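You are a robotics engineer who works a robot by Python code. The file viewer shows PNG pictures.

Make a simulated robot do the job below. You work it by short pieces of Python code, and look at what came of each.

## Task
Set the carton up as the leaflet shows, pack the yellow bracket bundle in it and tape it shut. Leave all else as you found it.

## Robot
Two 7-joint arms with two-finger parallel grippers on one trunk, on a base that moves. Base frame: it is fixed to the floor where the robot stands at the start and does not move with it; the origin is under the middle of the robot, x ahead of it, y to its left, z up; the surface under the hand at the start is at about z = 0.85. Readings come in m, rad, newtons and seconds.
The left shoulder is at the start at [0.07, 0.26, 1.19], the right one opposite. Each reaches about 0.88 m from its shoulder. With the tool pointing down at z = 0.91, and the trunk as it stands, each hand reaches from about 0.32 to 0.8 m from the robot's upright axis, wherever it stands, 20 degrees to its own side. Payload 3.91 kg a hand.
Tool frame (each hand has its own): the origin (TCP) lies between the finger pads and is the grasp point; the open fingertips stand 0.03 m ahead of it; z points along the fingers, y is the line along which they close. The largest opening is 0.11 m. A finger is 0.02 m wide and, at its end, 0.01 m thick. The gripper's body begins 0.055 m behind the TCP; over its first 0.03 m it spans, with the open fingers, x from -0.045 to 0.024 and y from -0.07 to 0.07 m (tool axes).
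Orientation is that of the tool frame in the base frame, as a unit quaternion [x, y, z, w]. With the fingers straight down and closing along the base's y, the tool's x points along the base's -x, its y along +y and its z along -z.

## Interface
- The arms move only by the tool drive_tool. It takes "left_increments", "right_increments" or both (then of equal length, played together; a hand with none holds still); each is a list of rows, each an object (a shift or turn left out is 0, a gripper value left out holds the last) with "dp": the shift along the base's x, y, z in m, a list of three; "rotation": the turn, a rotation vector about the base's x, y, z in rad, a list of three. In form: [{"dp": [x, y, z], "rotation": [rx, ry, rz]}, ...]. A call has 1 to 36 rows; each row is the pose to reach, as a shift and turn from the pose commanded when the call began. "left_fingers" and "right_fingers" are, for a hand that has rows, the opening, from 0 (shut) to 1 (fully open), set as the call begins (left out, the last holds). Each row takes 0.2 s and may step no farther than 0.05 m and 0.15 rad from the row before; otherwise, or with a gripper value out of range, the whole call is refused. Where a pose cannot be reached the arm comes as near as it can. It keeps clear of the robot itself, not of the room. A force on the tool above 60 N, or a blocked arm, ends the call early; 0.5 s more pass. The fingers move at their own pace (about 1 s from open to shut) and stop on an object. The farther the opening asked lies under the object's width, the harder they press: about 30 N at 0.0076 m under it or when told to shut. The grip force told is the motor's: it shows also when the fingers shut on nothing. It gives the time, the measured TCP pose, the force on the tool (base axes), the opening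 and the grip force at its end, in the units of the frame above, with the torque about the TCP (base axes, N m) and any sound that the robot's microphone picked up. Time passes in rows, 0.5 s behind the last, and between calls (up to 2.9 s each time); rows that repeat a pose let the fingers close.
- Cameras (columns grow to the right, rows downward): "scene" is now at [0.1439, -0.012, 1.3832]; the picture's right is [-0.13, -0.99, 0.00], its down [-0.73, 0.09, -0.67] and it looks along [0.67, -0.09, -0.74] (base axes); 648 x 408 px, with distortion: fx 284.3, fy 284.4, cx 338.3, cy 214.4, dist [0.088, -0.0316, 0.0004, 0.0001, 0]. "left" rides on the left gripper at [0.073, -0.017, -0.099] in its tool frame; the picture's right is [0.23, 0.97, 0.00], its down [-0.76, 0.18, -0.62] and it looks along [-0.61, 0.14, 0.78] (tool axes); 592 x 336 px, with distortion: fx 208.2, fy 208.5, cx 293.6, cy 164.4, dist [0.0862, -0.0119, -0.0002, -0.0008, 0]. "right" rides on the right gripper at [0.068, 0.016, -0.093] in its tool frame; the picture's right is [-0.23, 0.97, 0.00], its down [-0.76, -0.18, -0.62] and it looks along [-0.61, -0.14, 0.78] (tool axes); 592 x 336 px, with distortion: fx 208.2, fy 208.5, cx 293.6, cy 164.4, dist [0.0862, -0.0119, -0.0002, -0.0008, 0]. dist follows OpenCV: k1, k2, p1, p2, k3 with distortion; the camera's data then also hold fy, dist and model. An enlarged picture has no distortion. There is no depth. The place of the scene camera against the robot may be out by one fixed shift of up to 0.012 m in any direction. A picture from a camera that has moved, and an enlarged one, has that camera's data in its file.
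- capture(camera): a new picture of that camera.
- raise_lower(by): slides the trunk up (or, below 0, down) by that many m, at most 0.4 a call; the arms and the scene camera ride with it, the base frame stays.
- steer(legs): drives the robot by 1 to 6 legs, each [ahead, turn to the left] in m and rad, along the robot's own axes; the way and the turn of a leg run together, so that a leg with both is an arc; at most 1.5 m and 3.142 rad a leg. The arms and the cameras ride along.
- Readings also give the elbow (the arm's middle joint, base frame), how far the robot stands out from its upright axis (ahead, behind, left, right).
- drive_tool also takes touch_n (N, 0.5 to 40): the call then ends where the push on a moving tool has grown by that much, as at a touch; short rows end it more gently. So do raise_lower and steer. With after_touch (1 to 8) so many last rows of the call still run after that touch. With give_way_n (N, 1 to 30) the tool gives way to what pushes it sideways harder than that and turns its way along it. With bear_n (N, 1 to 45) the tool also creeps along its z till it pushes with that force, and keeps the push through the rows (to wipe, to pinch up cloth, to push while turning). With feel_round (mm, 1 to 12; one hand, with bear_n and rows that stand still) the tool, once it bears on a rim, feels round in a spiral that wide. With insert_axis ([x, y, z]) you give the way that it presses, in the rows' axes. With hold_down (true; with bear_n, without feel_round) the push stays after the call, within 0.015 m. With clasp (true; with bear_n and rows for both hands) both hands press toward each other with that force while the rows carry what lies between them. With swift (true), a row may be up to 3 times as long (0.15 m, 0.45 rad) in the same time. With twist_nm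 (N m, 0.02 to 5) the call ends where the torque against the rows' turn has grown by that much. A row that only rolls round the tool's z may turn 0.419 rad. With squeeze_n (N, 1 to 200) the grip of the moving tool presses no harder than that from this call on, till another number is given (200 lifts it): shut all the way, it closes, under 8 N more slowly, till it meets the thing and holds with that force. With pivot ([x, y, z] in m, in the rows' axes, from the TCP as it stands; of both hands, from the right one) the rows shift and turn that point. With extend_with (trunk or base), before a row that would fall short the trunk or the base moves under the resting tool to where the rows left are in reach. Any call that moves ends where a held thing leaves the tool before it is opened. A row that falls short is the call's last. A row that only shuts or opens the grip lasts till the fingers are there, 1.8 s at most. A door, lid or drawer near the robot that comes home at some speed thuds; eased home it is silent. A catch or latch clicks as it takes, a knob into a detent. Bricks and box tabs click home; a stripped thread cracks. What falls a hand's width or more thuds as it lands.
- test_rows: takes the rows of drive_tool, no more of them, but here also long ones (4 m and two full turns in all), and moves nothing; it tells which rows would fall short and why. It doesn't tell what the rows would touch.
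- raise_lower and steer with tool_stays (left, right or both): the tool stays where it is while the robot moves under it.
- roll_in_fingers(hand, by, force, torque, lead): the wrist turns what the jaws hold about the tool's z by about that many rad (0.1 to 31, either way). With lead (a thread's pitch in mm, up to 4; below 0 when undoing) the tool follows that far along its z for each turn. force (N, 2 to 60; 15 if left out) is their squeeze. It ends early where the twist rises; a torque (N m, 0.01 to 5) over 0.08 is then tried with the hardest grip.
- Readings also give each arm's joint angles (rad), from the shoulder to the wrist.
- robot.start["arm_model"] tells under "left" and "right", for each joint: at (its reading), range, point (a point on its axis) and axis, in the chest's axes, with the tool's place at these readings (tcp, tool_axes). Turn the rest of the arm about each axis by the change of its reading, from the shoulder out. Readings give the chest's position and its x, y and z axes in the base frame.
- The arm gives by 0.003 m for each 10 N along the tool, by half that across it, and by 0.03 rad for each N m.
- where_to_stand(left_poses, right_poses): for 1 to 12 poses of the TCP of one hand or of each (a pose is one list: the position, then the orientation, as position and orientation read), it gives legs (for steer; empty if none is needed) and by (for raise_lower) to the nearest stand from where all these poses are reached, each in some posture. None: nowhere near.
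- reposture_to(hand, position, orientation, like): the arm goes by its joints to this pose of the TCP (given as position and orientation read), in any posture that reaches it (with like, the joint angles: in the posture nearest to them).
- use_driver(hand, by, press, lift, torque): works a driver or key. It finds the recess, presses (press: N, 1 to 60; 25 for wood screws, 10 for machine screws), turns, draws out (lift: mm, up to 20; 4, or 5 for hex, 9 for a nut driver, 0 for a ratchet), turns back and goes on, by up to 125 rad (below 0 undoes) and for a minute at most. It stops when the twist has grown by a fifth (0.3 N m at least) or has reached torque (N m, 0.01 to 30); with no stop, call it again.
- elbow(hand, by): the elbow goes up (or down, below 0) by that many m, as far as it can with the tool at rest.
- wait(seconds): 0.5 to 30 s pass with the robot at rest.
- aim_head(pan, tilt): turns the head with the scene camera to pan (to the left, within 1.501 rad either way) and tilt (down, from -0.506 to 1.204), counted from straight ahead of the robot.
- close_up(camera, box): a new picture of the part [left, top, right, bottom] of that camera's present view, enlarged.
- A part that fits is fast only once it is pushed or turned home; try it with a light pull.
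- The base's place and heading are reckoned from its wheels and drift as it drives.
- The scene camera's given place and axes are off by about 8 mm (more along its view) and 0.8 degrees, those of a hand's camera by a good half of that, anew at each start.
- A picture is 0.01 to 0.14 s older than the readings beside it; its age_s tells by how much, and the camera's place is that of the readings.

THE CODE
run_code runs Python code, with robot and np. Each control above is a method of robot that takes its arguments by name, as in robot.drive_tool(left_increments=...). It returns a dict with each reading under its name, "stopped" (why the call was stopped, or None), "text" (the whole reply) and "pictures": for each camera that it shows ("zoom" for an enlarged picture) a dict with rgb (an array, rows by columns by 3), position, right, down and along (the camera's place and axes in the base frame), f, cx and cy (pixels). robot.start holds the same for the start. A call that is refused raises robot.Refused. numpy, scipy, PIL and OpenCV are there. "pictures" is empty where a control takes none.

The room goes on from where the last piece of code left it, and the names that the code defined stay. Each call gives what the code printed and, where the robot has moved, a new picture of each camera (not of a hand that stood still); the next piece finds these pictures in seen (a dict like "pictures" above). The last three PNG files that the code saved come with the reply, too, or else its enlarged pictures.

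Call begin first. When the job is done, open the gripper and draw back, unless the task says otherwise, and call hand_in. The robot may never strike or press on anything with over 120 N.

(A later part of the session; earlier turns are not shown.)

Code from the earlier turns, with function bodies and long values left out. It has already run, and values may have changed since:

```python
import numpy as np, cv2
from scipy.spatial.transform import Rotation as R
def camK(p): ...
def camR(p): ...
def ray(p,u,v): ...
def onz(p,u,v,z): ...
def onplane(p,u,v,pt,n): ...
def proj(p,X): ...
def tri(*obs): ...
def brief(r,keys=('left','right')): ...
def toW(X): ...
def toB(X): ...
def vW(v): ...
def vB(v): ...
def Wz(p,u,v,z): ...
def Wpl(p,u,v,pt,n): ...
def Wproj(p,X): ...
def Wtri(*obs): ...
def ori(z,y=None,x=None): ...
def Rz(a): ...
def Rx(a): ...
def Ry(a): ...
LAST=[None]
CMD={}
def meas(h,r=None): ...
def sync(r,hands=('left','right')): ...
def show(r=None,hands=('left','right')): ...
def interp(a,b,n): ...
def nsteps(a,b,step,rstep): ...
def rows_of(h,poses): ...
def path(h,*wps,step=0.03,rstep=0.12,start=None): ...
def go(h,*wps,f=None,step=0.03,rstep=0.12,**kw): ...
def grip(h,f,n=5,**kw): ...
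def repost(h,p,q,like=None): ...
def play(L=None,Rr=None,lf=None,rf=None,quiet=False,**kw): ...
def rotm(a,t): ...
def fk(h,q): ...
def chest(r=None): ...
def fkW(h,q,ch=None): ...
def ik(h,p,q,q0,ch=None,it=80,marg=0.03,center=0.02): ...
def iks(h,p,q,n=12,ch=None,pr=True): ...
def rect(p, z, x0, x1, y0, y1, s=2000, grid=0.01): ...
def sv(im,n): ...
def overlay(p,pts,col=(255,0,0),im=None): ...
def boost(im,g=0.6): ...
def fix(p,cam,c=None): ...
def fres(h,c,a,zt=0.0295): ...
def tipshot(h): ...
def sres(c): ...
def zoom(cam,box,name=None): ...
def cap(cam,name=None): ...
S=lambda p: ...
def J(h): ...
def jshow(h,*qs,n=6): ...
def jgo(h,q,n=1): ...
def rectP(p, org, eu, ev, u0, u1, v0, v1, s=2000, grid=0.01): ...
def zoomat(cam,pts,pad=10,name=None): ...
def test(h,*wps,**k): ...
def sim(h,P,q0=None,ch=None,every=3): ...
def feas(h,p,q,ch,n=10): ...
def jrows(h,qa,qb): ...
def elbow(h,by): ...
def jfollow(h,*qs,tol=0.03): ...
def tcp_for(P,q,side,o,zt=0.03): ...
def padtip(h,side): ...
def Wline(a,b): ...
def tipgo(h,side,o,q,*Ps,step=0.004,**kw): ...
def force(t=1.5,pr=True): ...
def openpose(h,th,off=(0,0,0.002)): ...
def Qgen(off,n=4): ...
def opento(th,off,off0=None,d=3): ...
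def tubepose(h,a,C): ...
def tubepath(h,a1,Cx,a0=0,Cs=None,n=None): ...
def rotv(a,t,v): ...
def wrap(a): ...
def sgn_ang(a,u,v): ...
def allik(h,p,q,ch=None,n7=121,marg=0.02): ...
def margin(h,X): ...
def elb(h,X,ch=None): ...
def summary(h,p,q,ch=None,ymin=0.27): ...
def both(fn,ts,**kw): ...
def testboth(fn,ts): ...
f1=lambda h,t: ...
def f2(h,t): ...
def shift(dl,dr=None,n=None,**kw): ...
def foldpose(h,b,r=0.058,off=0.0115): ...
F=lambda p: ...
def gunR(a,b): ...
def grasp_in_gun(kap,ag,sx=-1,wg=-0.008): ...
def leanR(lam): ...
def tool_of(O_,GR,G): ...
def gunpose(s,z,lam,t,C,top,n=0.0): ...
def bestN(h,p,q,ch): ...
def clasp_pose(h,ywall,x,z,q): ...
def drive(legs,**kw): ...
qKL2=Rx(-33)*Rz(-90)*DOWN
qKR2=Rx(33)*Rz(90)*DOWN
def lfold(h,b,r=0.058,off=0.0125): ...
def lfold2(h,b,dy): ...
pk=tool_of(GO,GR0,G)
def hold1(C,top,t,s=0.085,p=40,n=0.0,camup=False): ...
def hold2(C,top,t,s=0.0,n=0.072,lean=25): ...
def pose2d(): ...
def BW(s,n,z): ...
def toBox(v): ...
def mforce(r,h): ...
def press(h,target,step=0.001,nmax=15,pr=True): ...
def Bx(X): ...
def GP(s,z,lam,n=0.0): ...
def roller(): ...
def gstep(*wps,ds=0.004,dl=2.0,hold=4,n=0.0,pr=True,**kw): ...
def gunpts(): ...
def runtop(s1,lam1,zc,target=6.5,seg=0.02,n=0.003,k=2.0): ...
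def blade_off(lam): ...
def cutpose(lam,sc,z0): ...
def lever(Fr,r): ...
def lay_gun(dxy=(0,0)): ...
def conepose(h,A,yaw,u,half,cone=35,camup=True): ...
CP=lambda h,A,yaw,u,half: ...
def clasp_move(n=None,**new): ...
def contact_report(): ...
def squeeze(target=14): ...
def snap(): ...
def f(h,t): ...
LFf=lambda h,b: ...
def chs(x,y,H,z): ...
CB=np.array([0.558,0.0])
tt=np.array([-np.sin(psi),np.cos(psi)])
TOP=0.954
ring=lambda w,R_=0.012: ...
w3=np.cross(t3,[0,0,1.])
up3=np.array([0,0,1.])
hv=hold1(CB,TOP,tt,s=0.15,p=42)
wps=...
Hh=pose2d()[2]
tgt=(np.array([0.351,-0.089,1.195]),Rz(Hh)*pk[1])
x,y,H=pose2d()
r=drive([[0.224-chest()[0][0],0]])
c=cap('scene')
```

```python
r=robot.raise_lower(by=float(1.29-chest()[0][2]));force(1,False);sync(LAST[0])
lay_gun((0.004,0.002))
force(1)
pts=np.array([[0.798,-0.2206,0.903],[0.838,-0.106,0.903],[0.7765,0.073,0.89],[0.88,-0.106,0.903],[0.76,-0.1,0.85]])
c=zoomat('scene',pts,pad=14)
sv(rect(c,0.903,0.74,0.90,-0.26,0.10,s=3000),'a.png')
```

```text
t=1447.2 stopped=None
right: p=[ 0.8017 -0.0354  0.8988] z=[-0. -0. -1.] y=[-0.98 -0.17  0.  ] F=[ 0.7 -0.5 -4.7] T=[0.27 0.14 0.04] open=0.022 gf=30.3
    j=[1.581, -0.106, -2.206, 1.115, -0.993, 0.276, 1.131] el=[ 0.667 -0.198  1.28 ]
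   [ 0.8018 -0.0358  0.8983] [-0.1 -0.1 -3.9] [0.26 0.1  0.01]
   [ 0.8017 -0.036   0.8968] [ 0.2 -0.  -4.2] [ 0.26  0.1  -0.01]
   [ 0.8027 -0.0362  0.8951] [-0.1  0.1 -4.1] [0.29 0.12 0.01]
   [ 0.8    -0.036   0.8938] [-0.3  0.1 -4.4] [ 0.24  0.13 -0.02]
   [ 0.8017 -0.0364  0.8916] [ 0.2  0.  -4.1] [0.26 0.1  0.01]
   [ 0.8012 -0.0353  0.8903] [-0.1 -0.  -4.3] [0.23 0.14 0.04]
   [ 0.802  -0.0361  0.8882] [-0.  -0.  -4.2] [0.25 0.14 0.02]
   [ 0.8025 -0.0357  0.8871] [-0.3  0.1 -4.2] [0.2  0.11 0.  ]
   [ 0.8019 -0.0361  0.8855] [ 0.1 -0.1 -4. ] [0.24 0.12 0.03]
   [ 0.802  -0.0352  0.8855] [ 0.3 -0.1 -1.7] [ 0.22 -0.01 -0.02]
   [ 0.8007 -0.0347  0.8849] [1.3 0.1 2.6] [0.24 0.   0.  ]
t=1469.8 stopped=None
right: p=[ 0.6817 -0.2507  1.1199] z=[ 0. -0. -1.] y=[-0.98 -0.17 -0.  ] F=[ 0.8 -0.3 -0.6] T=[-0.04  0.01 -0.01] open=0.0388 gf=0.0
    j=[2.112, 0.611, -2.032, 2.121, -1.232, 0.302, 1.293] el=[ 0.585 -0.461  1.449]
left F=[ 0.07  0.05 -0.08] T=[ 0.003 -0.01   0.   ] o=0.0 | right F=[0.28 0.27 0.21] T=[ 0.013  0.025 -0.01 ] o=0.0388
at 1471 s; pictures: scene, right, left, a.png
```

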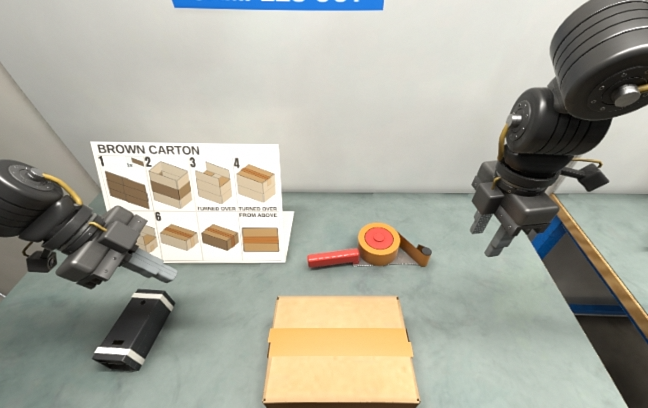

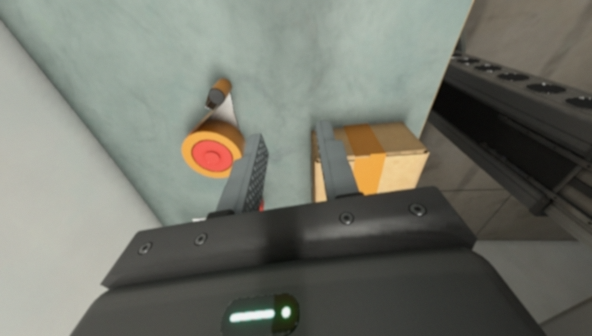

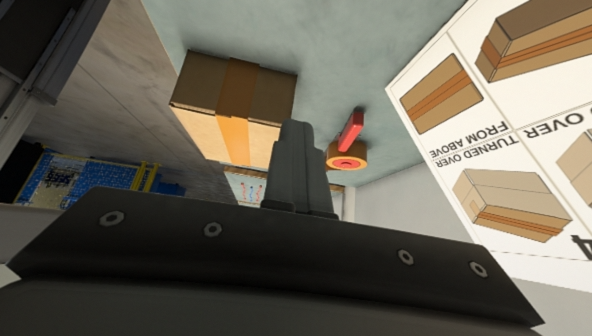

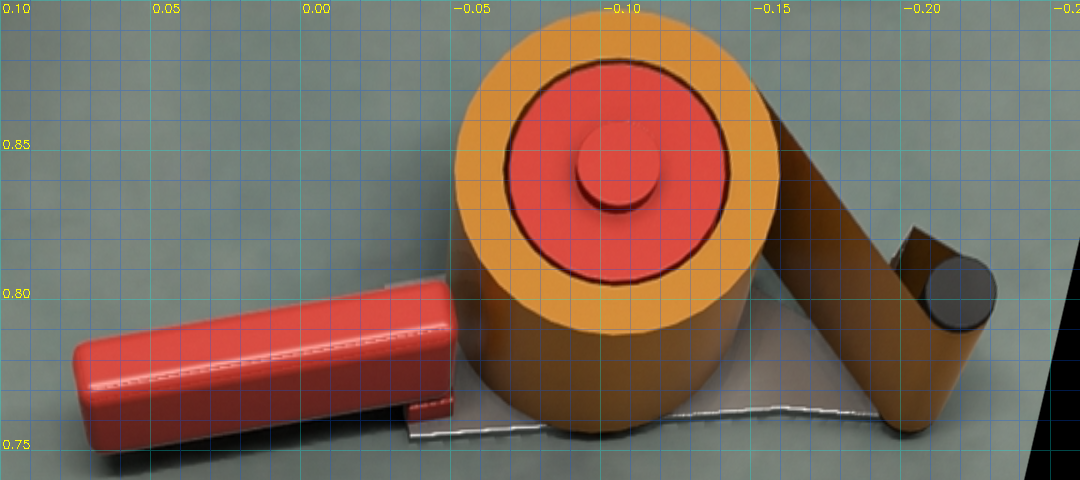

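```python
r=drive([[-0.19,0]])
r=robot.raise_lower(by=0.08);force(1,False);sync(LAST[0])
hv=hold1(CB,TOP,-tt,s=0.19,p=48)
wps=[(hv[0]+[0,-0.02,0.12],hv[1]),(hv[0]+[0,0,0.025],hv[1])]
r=test('right',*wps)
if 'short' not in r['text']:
    r=go('right',*wps,step=0.02,rstep=0.08,f=1.0);force(1,False)
    p4=np.array([BW(-0.1235,n,z) for n in (-0.09,0.09) for z in (0.005,-0.108)])
    l=zoomat('right',p4,pad=4);sv(boost(l['rgb'],0.8),'s.png')
    sv(boost(rectP(l,BW(-0.1235,0,0),w3,up3,-0.1,0.1,-0.12,0.02,s=3500),0.8),'a.png')
```

```text
chest [ 0.0318 -0.0088  1.2926] heading 0.52
4 rows: every row is in reach
t=1480.5 stopped=None
right: p=[ 0.5618 -0.2047  1.0095] z=[-0.02  0.67 -0.74] y=[-1.   -0.03  0.  ] F=[-0.5  0.5 -0.2] T=[ 0.03  0.02 -0.02] open=0.1095 gf=0.0
    j=[1.452, 0.771, -1.977, 1.62, -0.529, 0.386, 0.901] el=[ 0.394 -0.51   1.328]
at 1481 s; pictures: scene, right, left, s.png, a.png
```

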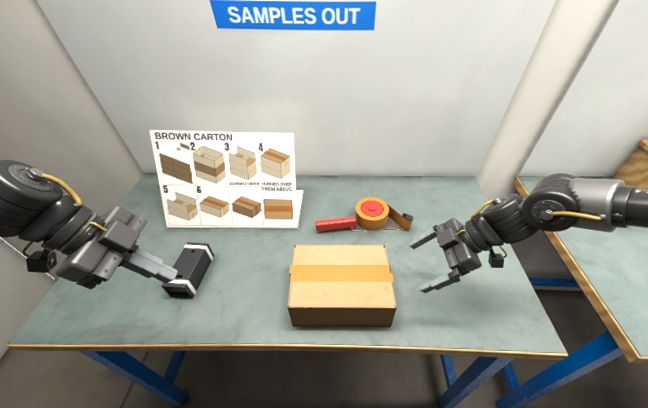

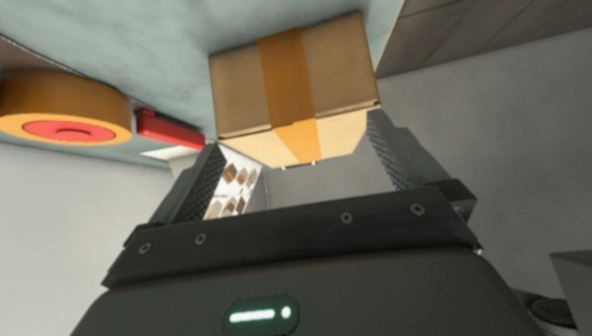

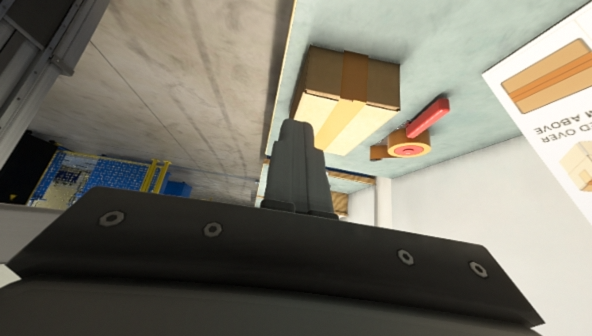

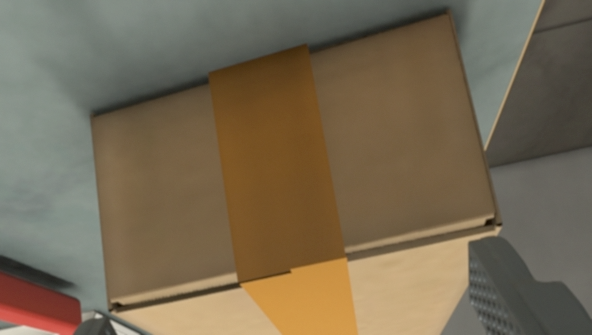

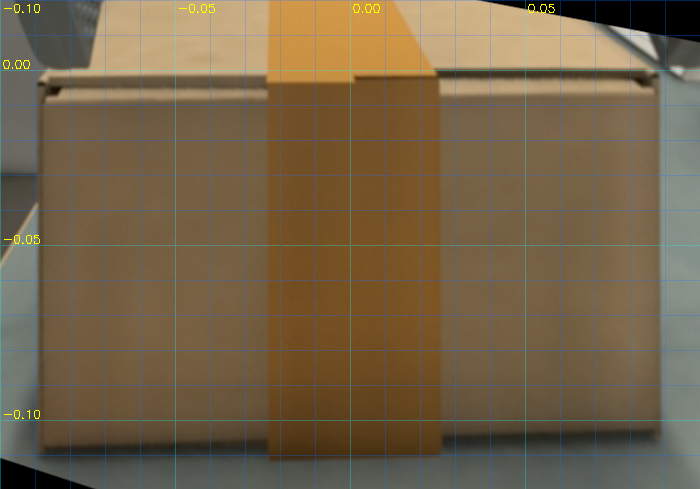

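```python
r=play(L=path('left',([0.44,0.34,1.15],CMD['left'][1]),step=0.02),Rr=path('right',CMD['right'][0]+[0,-0.03,0.07],([0.44,-0.34,1.15],qKR2),step=0.02),lf=1.0,rf=1.0)
force(30)
c=zoom('scene',[130,110,450,345],'s.png')
sv(rect(c,0.91,0.48,0.76,0.22,0.64,s=2000),'a.png')
pts=np.array([BW(s,n,z) for s in(-0.13,0.13) for n in (-0.09,0.09) for z in (0,-0.105)])
zoomat('scene',pts,pad=6,name='b.png')
```

```text
t=1484.6 stopped=None
left: p=[0.4412 0.3393 1.1501] z=[ 0.01 -0.55 -0.83] y=[1.   0.01 0.  ] F=[0.1 0.  0.1] T=[-0.03  0.01  0.02] open=0.1099 gf=0.1
    j=[1.695, 1.293, -1.731, 2.089, -1.075, 0.401, 0.892] el=[0.23  0.61  1.391]
right: p=[ 0.4397 -0.3408  1.153 ] z=[-0.    0.55 -0.84] y=[-1. -0.  0.] F=[ 0.3 -0.2 -0.4] T=[-0.02  0.05 -0.02] open=0.1095 gf=0.0
    j=[1.847, 1.286, -1.915, 2.138, -1.009, 0.389, 0.944] el=[ 0.238 -0.624  1.408]
left F=[-0.02  0.   -0.02] T=[-0.038 -0.012  0.02 ] o=0.1099 | right F=[0.05 0.01 0.01] T=[0.01  0.003 0.   ] o=0.1095
at 1515 s; pictures: scene, right, left, s.png, a.png, b.png
```

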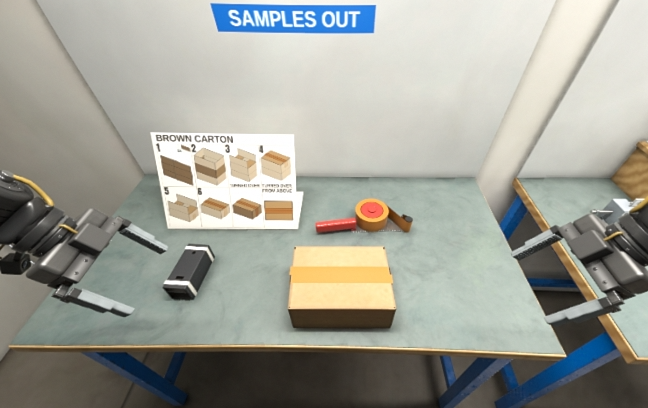

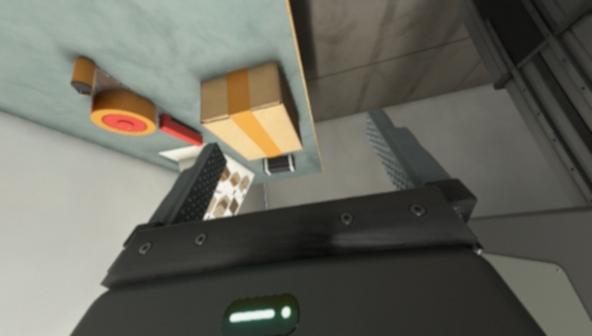

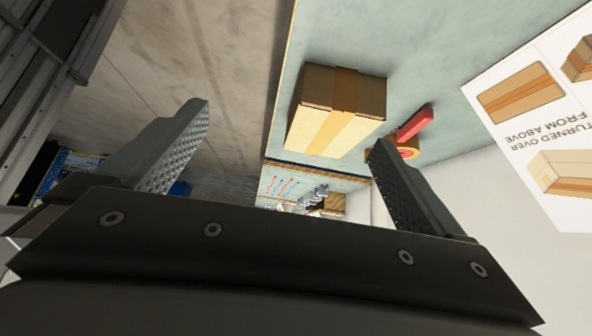

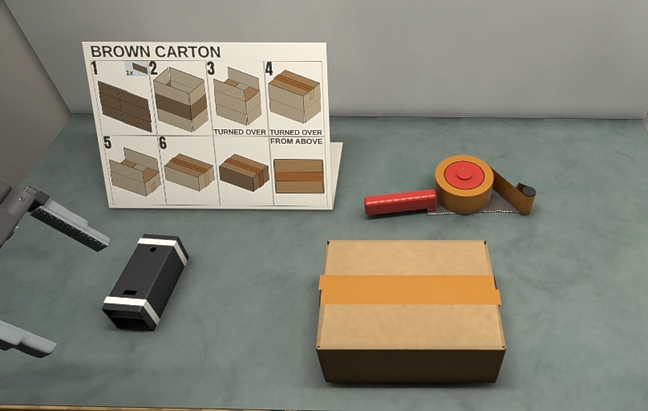

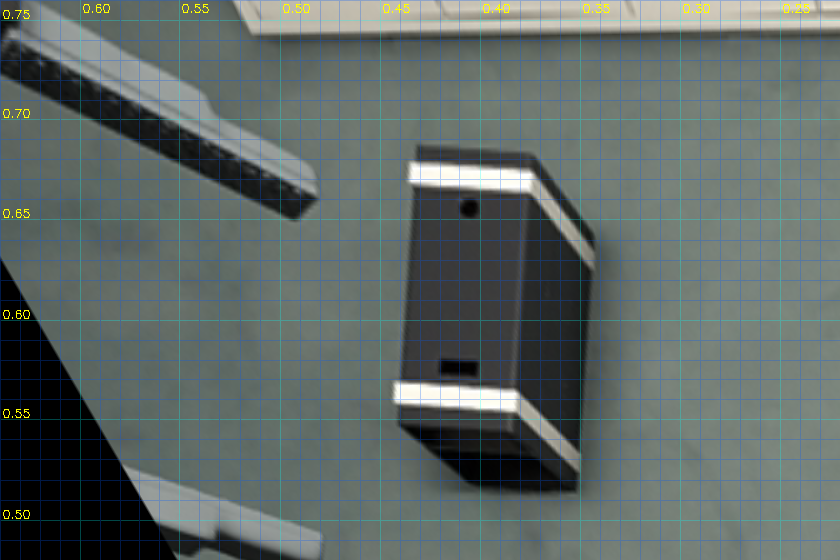

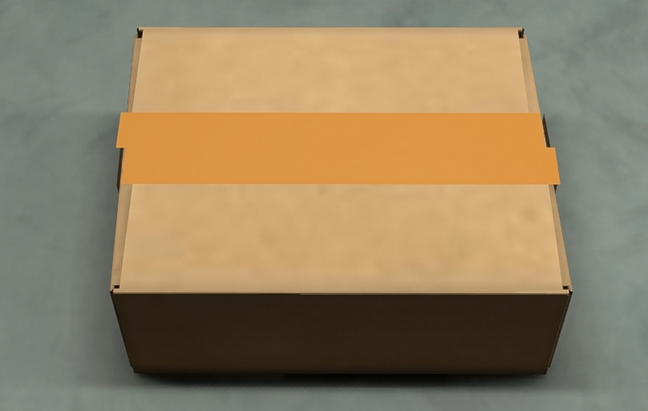

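Request:
hand_in()

```text
Handed in.
```

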